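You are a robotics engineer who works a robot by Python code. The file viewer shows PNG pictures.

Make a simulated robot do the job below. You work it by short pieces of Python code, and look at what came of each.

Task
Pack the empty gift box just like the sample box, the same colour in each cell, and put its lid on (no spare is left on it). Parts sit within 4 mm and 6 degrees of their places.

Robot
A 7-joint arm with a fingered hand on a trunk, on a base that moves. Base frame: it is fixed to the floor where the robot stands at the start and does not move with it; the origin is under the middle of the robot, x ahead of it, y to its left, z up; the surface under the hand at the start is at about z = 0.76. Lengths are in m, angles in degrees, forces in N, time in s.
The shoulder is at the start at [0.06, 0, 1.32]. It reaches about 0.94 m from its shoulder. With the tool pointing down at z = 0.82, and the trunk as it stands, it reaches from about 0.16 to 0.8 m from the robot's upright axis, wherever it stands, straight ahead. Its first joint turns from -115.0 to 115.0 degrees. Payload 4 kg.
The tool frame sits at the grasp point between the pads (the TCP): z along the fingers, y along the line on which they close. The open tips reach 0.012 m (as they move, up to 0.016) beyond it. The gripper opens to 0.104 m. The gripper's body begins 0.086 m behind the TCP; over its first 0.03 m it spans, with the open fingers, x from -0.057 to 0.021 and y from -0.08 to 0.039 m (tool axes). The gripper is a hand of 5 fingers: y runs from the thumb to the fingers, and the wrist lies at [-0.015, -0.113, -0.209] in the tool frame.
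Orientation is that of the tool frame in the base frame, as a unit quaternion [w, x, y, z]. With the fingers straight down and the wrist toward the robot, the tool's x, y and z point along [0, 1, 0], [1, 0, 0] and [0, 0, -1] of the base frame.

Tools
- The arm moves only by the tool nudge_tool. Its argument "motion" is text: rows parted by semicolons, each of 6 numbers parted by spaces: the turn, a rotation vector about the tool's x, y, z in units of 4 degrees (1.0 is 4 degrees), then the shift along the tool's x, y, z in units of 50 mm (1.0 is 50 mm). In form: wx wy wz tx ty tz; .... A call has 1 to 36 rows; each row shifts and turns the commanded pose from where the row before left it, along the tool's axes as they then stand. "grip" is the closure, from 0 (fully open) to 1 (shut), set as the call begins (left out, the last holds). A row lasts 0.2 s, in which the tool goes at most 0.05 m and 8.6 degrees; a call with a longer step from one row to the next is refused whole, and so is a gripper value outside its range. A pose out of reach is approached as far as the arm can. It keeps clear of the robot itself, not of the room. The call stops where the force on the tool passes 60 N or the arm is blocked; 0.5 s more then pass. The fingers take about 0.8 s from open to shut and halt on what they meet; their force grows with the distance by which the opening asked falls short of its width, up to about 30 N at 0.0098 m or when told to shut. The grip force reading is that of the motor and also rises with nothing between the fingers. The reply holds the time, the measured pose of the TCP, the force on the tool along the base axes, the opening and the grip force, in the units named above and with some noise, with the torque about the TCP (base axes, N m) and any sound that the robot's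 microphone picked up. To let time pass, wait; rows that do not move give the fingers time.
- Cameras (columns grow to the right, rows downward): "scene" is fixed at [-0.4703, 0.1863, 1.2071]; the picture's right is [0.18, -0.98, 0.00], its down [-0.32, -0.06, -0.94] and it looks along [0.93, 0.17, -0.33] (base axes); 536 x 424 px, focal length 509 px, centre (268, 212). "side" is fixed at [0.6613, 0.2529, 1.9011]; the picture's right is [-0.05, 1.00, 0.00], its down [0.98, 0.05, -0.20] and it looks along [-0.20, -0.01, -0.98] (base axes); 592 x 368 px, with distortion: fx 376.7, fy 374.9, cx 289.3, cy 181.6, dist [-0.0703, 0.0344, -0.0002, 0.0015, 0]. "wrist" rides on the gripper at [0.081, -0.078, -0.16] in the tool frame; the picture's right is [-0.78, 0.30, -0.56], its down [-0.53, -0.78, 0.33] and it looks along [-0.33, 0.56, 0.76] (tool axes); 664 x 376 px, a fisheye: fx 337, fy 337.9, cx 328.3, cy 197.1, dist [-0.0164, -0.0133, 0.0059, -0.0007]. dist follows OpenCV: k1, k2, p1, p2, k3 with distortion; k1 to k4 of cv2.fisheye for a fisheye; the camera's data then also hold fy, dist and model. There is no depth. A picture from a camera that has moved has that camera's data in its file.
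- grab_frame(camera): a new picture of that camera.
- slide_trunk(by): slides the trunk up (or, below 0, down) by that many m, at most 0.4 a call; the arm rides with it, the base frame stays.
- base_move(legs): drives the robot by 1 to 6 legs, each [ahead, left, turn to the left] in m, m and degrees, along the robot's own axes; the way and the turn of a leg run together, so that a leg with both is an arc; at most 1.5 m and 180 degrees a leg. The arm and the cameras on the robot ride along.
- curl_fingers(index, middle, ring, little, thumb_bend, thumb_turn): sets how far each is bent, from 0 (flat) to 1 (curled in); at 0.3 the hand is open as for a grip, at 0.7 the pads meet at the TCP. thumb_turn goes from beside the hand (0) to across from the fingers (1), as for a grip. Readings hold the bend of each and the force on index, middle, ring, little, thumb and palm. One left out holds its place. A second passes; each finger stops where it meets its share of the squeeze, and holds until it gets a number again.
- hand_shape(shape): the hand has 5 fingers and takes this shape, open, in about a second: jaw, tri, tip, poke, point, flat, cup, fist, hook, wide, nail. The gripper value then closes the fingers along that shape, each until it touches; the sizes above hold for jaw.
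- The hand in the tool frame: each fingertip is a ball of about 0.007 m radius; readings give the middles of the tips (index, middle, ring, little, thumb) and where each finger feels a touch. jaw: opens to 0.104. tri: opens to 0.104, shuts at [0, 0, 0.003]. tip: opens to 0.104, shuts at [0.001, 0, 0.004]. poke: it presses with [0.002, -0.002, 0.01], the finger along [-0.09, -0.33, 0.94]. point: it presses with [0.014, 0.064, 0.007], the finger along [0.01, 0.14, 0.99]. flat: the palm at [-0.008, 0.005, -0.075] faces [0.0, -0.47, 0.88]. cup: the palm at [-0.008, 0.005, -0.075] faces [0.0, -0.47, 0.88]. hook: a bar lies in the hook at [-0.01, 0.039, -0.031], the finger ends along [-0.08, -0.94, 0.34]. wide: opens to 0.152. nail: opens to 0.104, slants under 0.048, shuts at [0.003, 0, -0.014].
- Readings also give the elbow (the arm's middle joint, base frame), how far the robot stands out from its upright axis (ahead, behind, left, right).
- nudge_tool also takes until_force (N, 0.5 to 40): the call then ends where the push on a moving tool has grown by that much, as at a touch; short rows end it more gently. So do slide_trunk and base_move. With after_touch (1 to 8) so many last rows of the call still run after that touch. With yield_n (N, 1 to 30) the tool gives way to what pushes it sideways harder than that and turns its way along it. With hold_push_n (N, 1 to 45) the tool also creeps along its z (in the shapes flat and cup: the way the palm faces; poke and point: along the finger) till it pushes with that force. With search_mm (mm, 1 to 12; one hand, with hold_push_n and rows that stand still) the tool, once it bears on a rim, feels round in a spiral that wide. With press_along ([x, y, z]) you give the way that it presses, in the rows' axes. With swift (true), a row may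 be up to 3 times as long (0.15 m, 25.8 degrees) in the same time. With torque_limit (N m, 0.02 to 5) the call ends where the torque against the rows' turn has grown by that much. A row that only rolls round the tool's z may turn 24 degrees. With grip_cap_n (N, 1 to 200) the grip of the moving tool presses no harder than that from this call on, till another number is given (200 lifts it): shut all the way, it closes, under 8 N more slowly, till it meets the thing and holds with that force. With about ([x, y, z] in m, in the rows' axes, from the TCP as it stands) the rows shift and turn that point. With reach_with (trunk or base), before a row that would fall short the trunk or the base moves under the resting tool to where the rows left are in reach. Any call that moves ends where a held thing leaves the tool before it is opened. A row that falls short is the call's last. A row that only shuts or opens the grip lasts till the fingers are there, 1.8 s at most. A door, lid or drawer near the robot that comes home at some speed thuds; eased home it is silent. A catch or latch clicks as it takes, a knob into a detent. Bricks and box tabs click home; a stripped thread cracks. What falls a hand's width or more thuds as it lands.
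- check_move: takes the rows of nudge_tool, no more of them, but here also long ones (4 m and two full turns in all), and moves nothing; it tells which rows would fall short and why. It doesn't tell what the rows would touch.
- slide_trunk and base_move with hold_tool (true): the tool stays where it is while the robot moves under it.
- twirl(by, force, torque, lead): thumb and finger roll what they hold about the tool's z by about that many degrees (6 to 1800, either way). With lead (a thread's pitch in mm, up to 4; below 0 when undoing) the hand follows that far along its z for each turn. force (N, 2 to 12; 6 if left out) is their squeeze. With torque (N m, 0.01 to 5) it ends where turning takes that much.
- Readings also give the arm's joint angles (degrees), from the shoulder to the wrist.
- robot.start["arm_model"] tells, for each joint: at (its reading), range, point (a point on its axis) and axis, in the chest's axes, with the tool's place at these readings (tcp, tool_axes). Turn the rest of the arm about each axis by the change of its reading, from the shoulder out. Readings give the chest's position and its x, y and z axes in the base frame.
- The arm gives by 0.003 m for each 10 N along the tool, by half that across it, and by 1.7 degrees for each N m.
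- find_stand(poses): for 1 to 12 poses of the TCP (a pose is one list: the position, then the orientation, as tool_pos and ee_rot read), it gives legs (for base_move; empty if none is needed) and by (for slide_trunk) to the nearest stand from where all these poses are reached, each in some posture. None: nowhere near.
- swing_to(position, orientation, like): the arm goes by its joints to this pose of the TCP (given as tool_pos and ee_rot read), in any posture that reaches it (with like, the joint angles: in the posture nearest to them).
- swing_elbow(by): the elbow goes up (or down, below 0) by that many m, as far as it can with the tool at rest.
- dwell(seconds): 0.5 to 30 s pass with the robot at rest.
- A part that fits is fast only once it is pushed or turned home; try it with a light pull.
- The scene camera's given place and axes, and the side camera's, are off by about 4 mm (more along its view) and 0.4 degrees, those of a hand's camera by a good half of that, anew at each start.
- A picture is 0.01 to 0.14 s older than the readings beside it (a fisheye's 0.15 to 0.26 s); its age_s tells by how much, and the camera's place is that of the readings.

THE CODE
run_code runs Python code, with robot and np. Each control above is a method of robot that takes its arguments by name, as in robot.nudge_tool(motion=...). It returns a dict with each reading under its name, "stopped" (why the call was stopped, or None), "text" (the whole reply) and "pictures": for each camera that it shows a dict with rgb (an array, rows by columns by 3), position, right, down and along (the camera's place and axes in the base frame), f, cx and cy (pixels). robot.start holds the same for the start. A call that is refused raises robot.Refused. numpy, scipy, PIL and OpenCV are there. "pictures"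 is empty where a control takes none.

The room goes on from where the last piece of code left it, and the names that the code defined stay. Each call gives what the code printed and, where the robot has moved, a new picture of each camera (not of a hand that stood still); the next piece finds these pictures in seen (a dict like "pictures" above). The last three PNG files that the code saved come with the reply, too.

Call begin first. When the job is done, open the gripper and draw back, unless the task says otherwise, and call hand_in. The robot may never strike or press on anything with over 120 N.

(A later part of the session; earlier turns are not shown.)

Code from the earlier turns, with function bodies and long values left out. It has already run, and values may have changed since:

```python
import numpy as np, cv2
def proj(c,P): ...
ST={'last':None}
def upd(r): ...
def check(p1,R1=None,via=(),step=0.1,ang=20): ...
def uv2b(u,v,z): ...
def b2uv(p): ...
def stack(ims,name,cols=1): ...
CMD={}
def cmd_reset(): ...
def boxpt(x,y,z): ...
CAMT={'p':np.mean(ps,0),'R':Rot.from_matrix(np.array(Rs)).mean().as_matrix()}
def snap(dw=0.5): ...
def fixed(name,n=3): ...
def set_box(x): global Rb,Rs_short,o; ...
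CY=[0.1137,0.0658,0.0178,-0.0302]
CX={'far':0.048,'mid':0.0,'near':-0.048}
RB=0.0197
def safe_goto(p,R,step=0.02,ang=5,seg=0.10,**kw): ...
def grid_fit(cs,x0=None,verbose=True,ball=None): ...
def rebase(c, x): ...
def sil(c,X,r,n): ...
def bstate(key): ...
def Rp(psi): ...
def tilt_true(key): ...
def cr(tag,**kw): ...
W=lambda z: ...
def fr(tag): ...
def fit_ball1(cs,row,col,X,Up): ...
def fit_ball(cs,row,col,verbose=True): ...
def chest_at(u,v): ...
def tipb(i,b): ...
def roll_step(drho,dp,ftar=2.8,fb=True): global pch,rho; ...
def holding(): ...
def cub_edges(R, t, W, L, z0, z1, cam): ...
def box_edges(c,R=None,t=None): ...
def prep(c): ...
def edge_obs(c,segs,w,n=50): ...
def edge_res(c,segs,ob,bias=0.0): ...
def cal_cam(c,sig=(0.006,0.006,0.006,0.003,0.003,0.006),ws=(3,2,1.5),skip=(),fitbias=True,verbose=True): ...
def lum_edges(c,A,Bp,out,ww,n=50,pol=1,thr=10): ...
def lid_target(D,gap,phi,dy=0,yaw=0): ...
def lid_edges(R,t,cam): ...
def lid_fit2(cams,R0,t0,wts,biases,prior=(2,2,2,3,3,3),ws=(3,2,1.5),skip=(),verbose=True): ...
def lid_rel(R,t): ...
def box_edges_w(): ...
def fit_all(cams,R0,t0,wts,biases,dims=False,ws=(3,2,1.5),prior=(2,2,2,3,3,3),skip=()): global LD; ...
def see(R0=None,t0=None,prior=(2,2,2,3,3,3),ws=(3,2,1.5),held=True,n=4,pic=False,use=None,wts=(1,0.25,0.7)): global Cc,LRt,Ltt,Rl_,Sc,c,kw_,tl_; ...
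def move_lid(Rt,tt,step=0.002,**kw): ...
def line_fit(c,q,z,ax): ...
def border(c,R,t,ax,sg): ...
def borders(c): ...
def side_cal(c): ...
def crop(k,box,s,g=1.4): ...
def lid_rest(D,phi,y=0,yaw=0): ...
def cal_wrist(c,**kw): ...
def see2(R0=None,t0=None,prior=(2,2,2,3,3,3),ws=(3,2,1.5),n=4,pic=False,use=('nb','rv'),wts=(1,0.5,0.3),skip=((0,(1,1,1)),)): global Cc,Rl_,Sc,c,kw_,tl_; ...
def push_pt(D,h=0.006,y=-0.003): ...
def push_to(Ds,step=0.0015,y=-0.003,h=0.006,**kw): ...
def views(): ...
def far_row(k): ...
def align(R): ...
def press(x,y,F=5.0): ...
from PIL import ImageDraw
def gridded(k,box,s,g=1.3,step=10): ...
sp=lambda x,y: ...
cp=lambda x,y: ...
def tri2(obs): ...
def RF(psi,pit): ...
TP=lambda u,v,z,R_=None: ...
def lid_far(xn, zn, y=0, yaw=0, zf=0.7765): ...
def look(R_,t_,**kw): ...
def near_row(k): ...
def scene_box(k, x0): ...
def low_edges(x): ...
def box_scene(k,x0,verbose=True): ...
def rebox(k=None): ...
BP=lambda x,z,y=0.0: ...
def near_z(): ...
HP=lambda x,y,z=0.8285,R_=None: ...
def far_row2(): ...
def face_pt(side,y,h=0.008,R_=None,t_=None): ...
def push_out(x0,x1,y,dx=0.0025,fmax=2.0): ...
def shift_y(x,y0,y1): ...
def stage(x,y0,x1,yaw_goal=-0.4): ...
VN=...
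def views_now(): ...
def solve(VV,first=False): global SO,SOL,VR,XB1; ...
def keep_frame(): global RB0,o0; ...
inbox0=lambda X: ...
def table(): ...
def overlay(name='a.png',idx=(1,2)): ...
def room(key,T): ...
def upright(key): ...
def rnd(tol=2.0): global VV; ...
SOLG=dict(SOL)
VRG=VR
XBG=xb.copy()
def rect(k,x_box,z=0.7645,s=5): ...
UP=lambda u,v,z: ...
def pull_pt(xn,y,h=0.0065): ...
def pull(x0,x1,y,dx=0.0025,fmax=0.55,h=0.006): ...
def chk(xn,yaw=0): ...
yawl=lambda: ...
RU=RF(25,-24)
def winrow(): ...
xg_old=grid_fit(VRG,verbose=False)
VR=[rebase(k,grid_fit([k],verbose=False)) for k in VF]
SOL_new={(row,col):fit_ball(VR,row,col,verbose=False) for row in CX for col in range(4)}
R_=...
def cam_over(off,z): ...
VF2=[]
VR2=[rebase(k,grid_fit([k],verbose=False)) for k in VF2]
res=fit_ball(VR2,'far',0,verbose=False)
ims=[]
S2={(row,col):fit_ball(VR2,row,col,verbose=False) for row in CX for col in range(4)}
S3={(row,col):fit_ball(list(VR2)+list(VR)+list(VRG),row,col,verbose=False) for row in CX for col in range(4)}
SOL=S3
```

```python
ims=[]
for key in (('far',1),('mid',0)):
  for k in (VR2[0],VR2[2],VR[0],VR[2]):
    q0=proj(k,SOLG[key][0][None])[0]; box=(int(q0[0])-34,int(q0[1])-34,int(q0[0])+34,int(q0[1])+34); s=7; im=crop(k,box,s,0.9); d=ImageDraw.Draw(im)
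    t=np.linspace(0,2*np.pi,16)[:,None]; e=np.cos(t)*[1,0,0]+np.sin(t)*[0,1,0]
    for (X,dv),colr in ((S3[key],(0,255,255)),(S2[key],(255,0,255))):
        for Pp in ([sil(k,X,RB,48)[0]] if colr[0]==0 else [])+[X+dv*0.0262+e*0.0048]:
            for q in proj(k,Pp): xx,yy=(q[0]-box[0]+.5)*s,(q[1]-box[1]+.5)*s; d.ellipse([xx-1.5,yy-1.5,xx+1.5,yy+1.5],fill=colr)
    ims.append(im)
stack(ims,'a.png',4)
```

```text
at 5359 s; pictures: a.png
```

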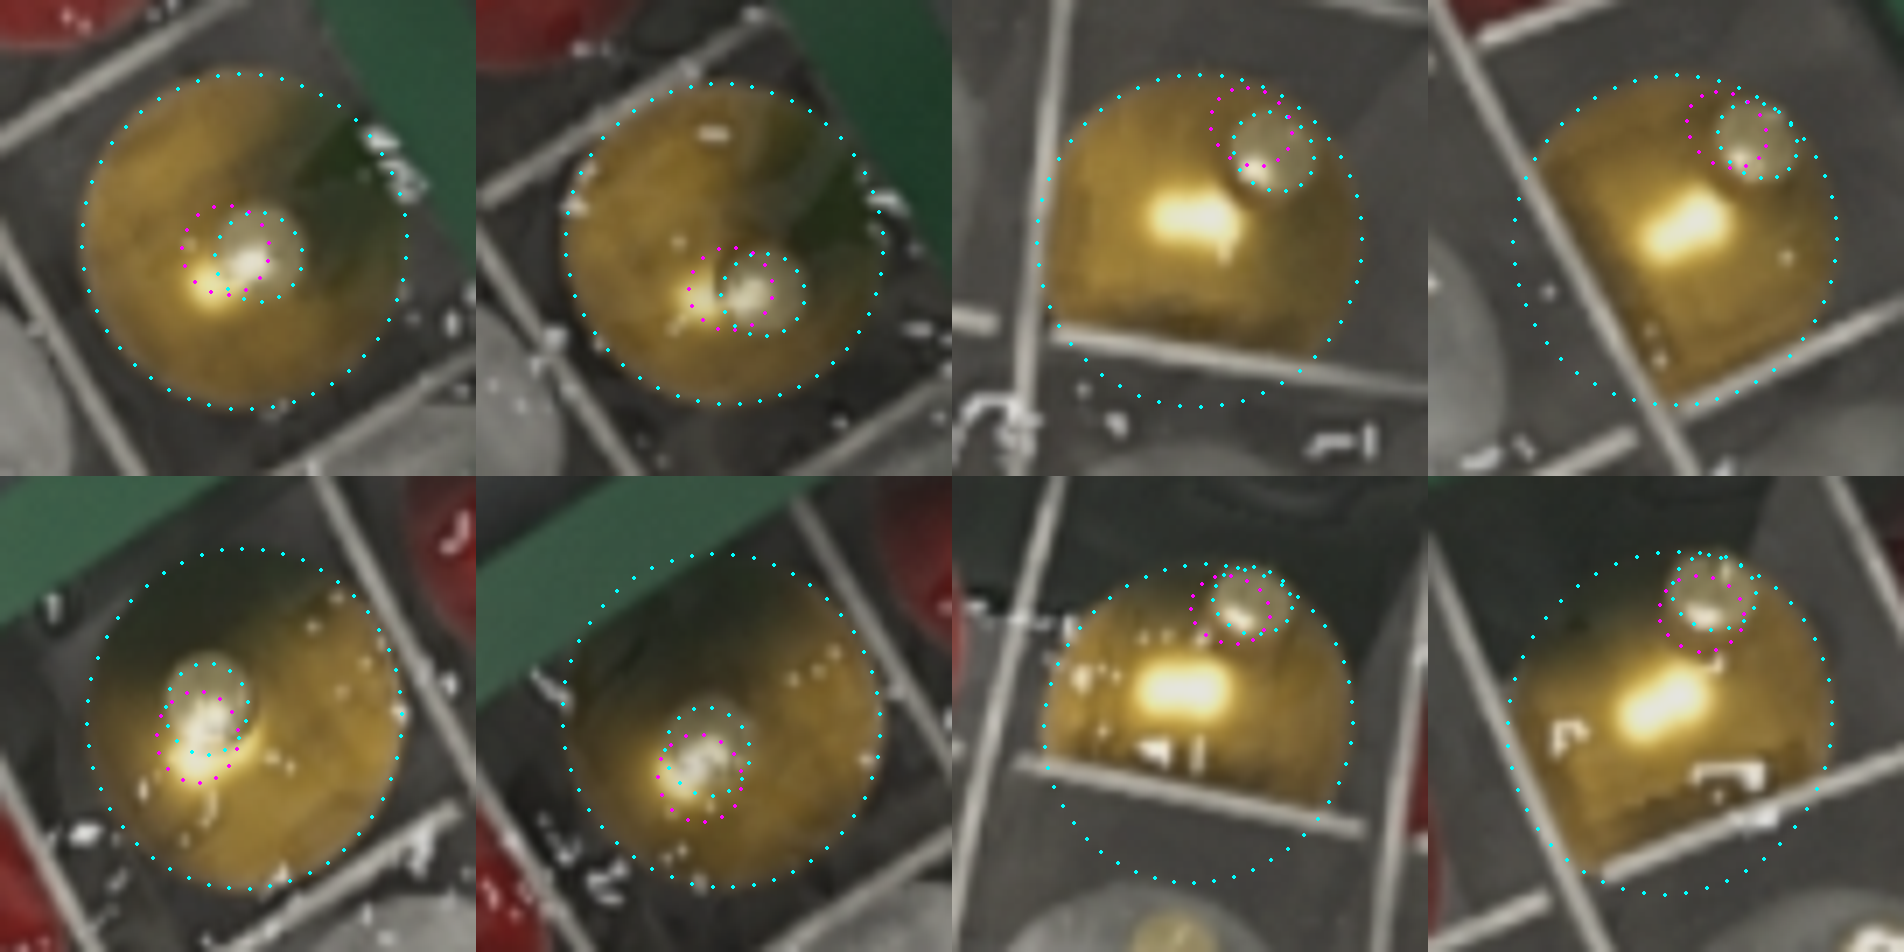

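```python
p=CMD['p'].copy(); p[2]=1.02
safe_goto(p,RU,step=0.02)
upd(robot.hand_shape(shape='jaw')); cmd_reset()
print(ST['last'].get('opening'))
Rn=RF(15,-10)
pt=uv2b(0.27,0.03,1.04)
print(check(pt,Rn)[:200])
safe_goto(pt,Rn,step=0.02,ang=4)
r=robot.nudge_tool(motion='0 0 0 0 0 0; 0 0 0 0 0 0',grip=0.0); upd(r)
upd(robot.dwell(seconds=3))
print(ST['last']['text'][:500])
S_=fixed('side',4); C_=fixed('scene',4)
stack([crop(S_,(100,160,220,245),7.5),crop(S_,(260,90,380,175),7.5)],'a.png',2)
crop(C_,(20,180,536,370),3.5).save('b.png')
```

```text
None
every row is in reach
fingertips at the last pose, as now bent (base frame): [[0.277, 0.176, 1.026], [0.286, 0.161, 1.025], [0.296, 0.149, 1.028], [0.307, 0.137, 1.047], [0.191, 0.099, 1.046]]
time: 5369.8
tool_pos: [0.2353, 0.1352, 1.0399]
ee_rot: [-0.037, 0.433, 0.897, -0.076]
wrist_force: [0.1, -0.8, -0.6]
mean force: [-0.1, 0.12, 0.05]
torque: [-0.02, 0.0, 0.04]
gripper_width: 0.0991
gripper_force: 0.1
shape: jaw
bend: [0.3, 0.3, 0.3, 0.3, 0.33, 0.97]
finger forces: [0.0, 0.0, 0.1, 0.0, 0.1, 0.0]
fingertips: [[0.0065, 0.059, 0.0026], [-0.0107, 0.0588, 0.0042], [-0.0269, 0.0595, 0.001], [-0.0423, 0.0571, -0.019], [-0.0007, -0.0592, 0.0011]]
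joint angles: [-60.3, 17.8, -13.8, 139.0,
at 5370 s; pictures: scene, wrist, side, a.png, b.png
```

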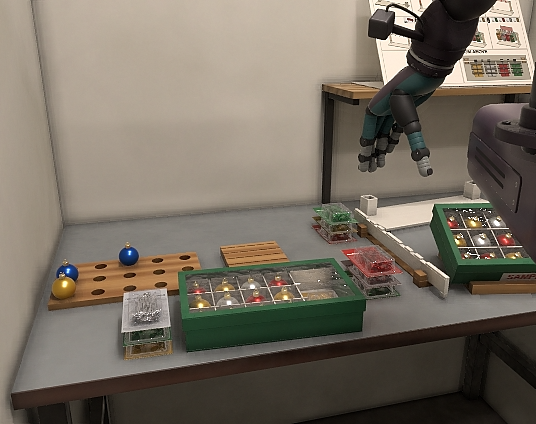

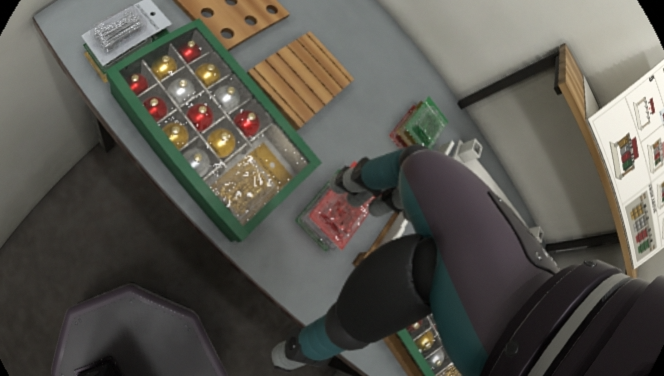

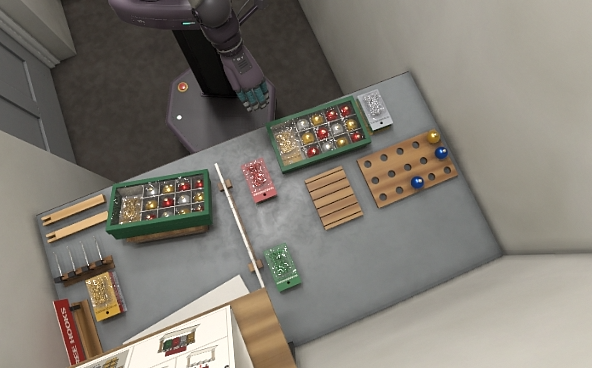

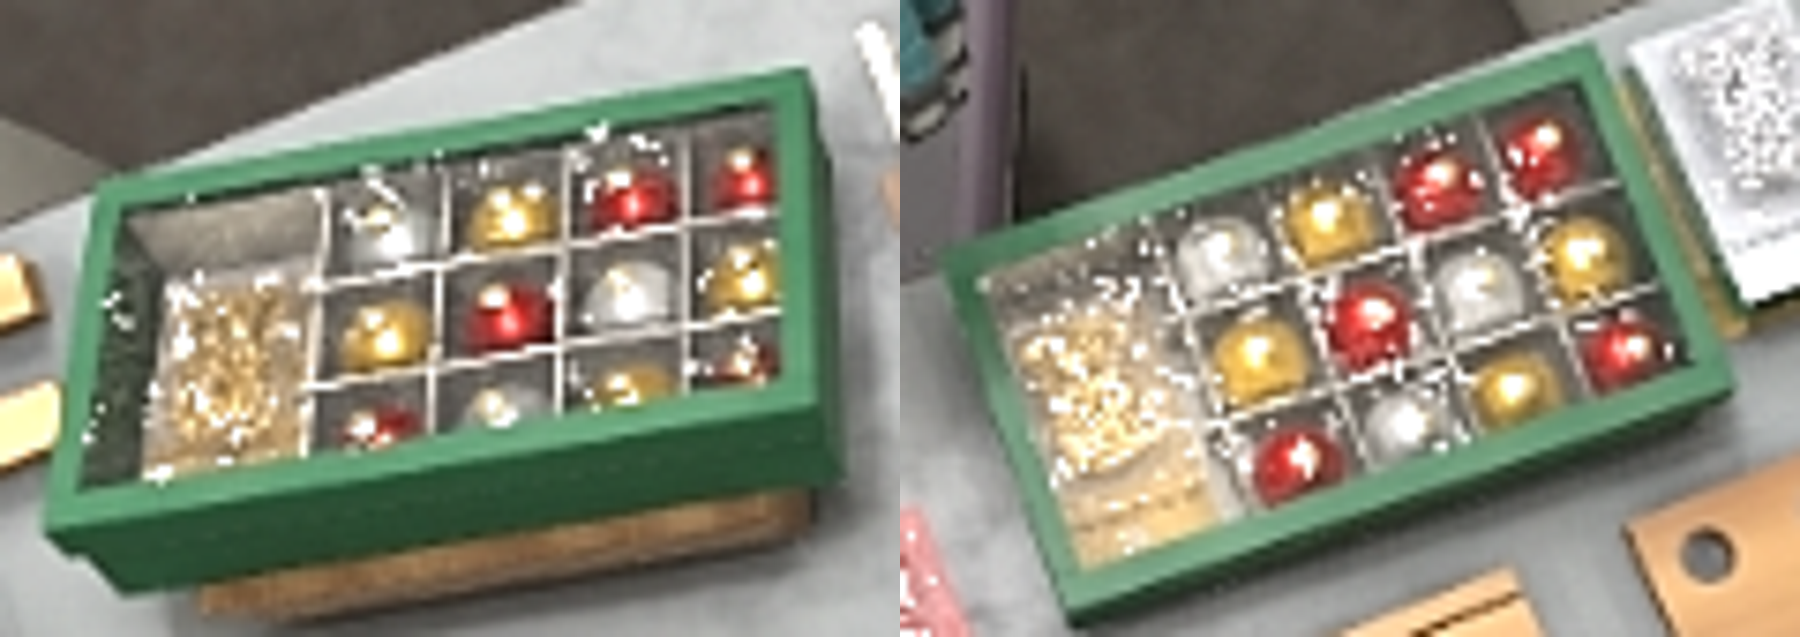

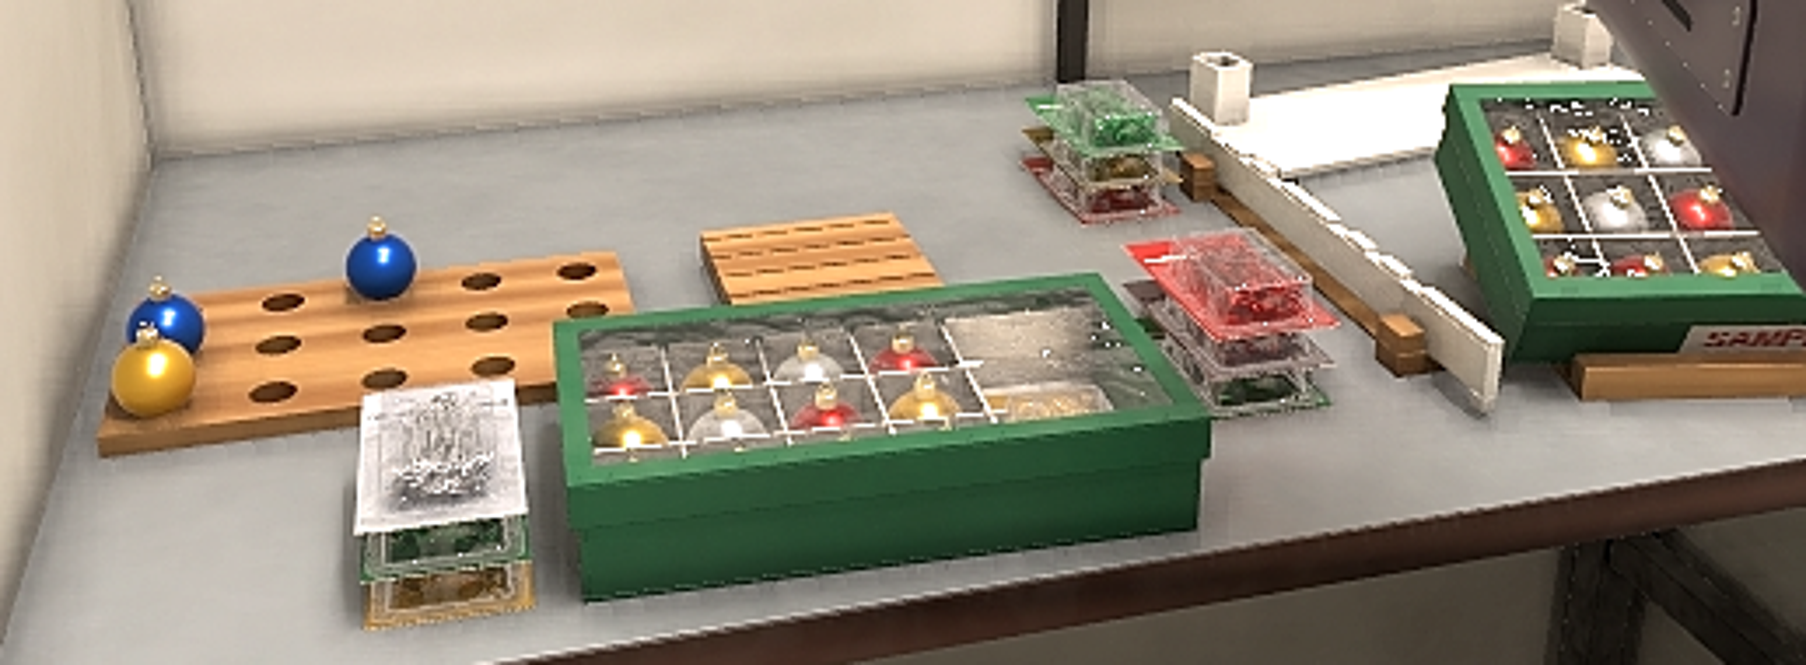

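Request:
hand_in()

```text
Handed in.
```

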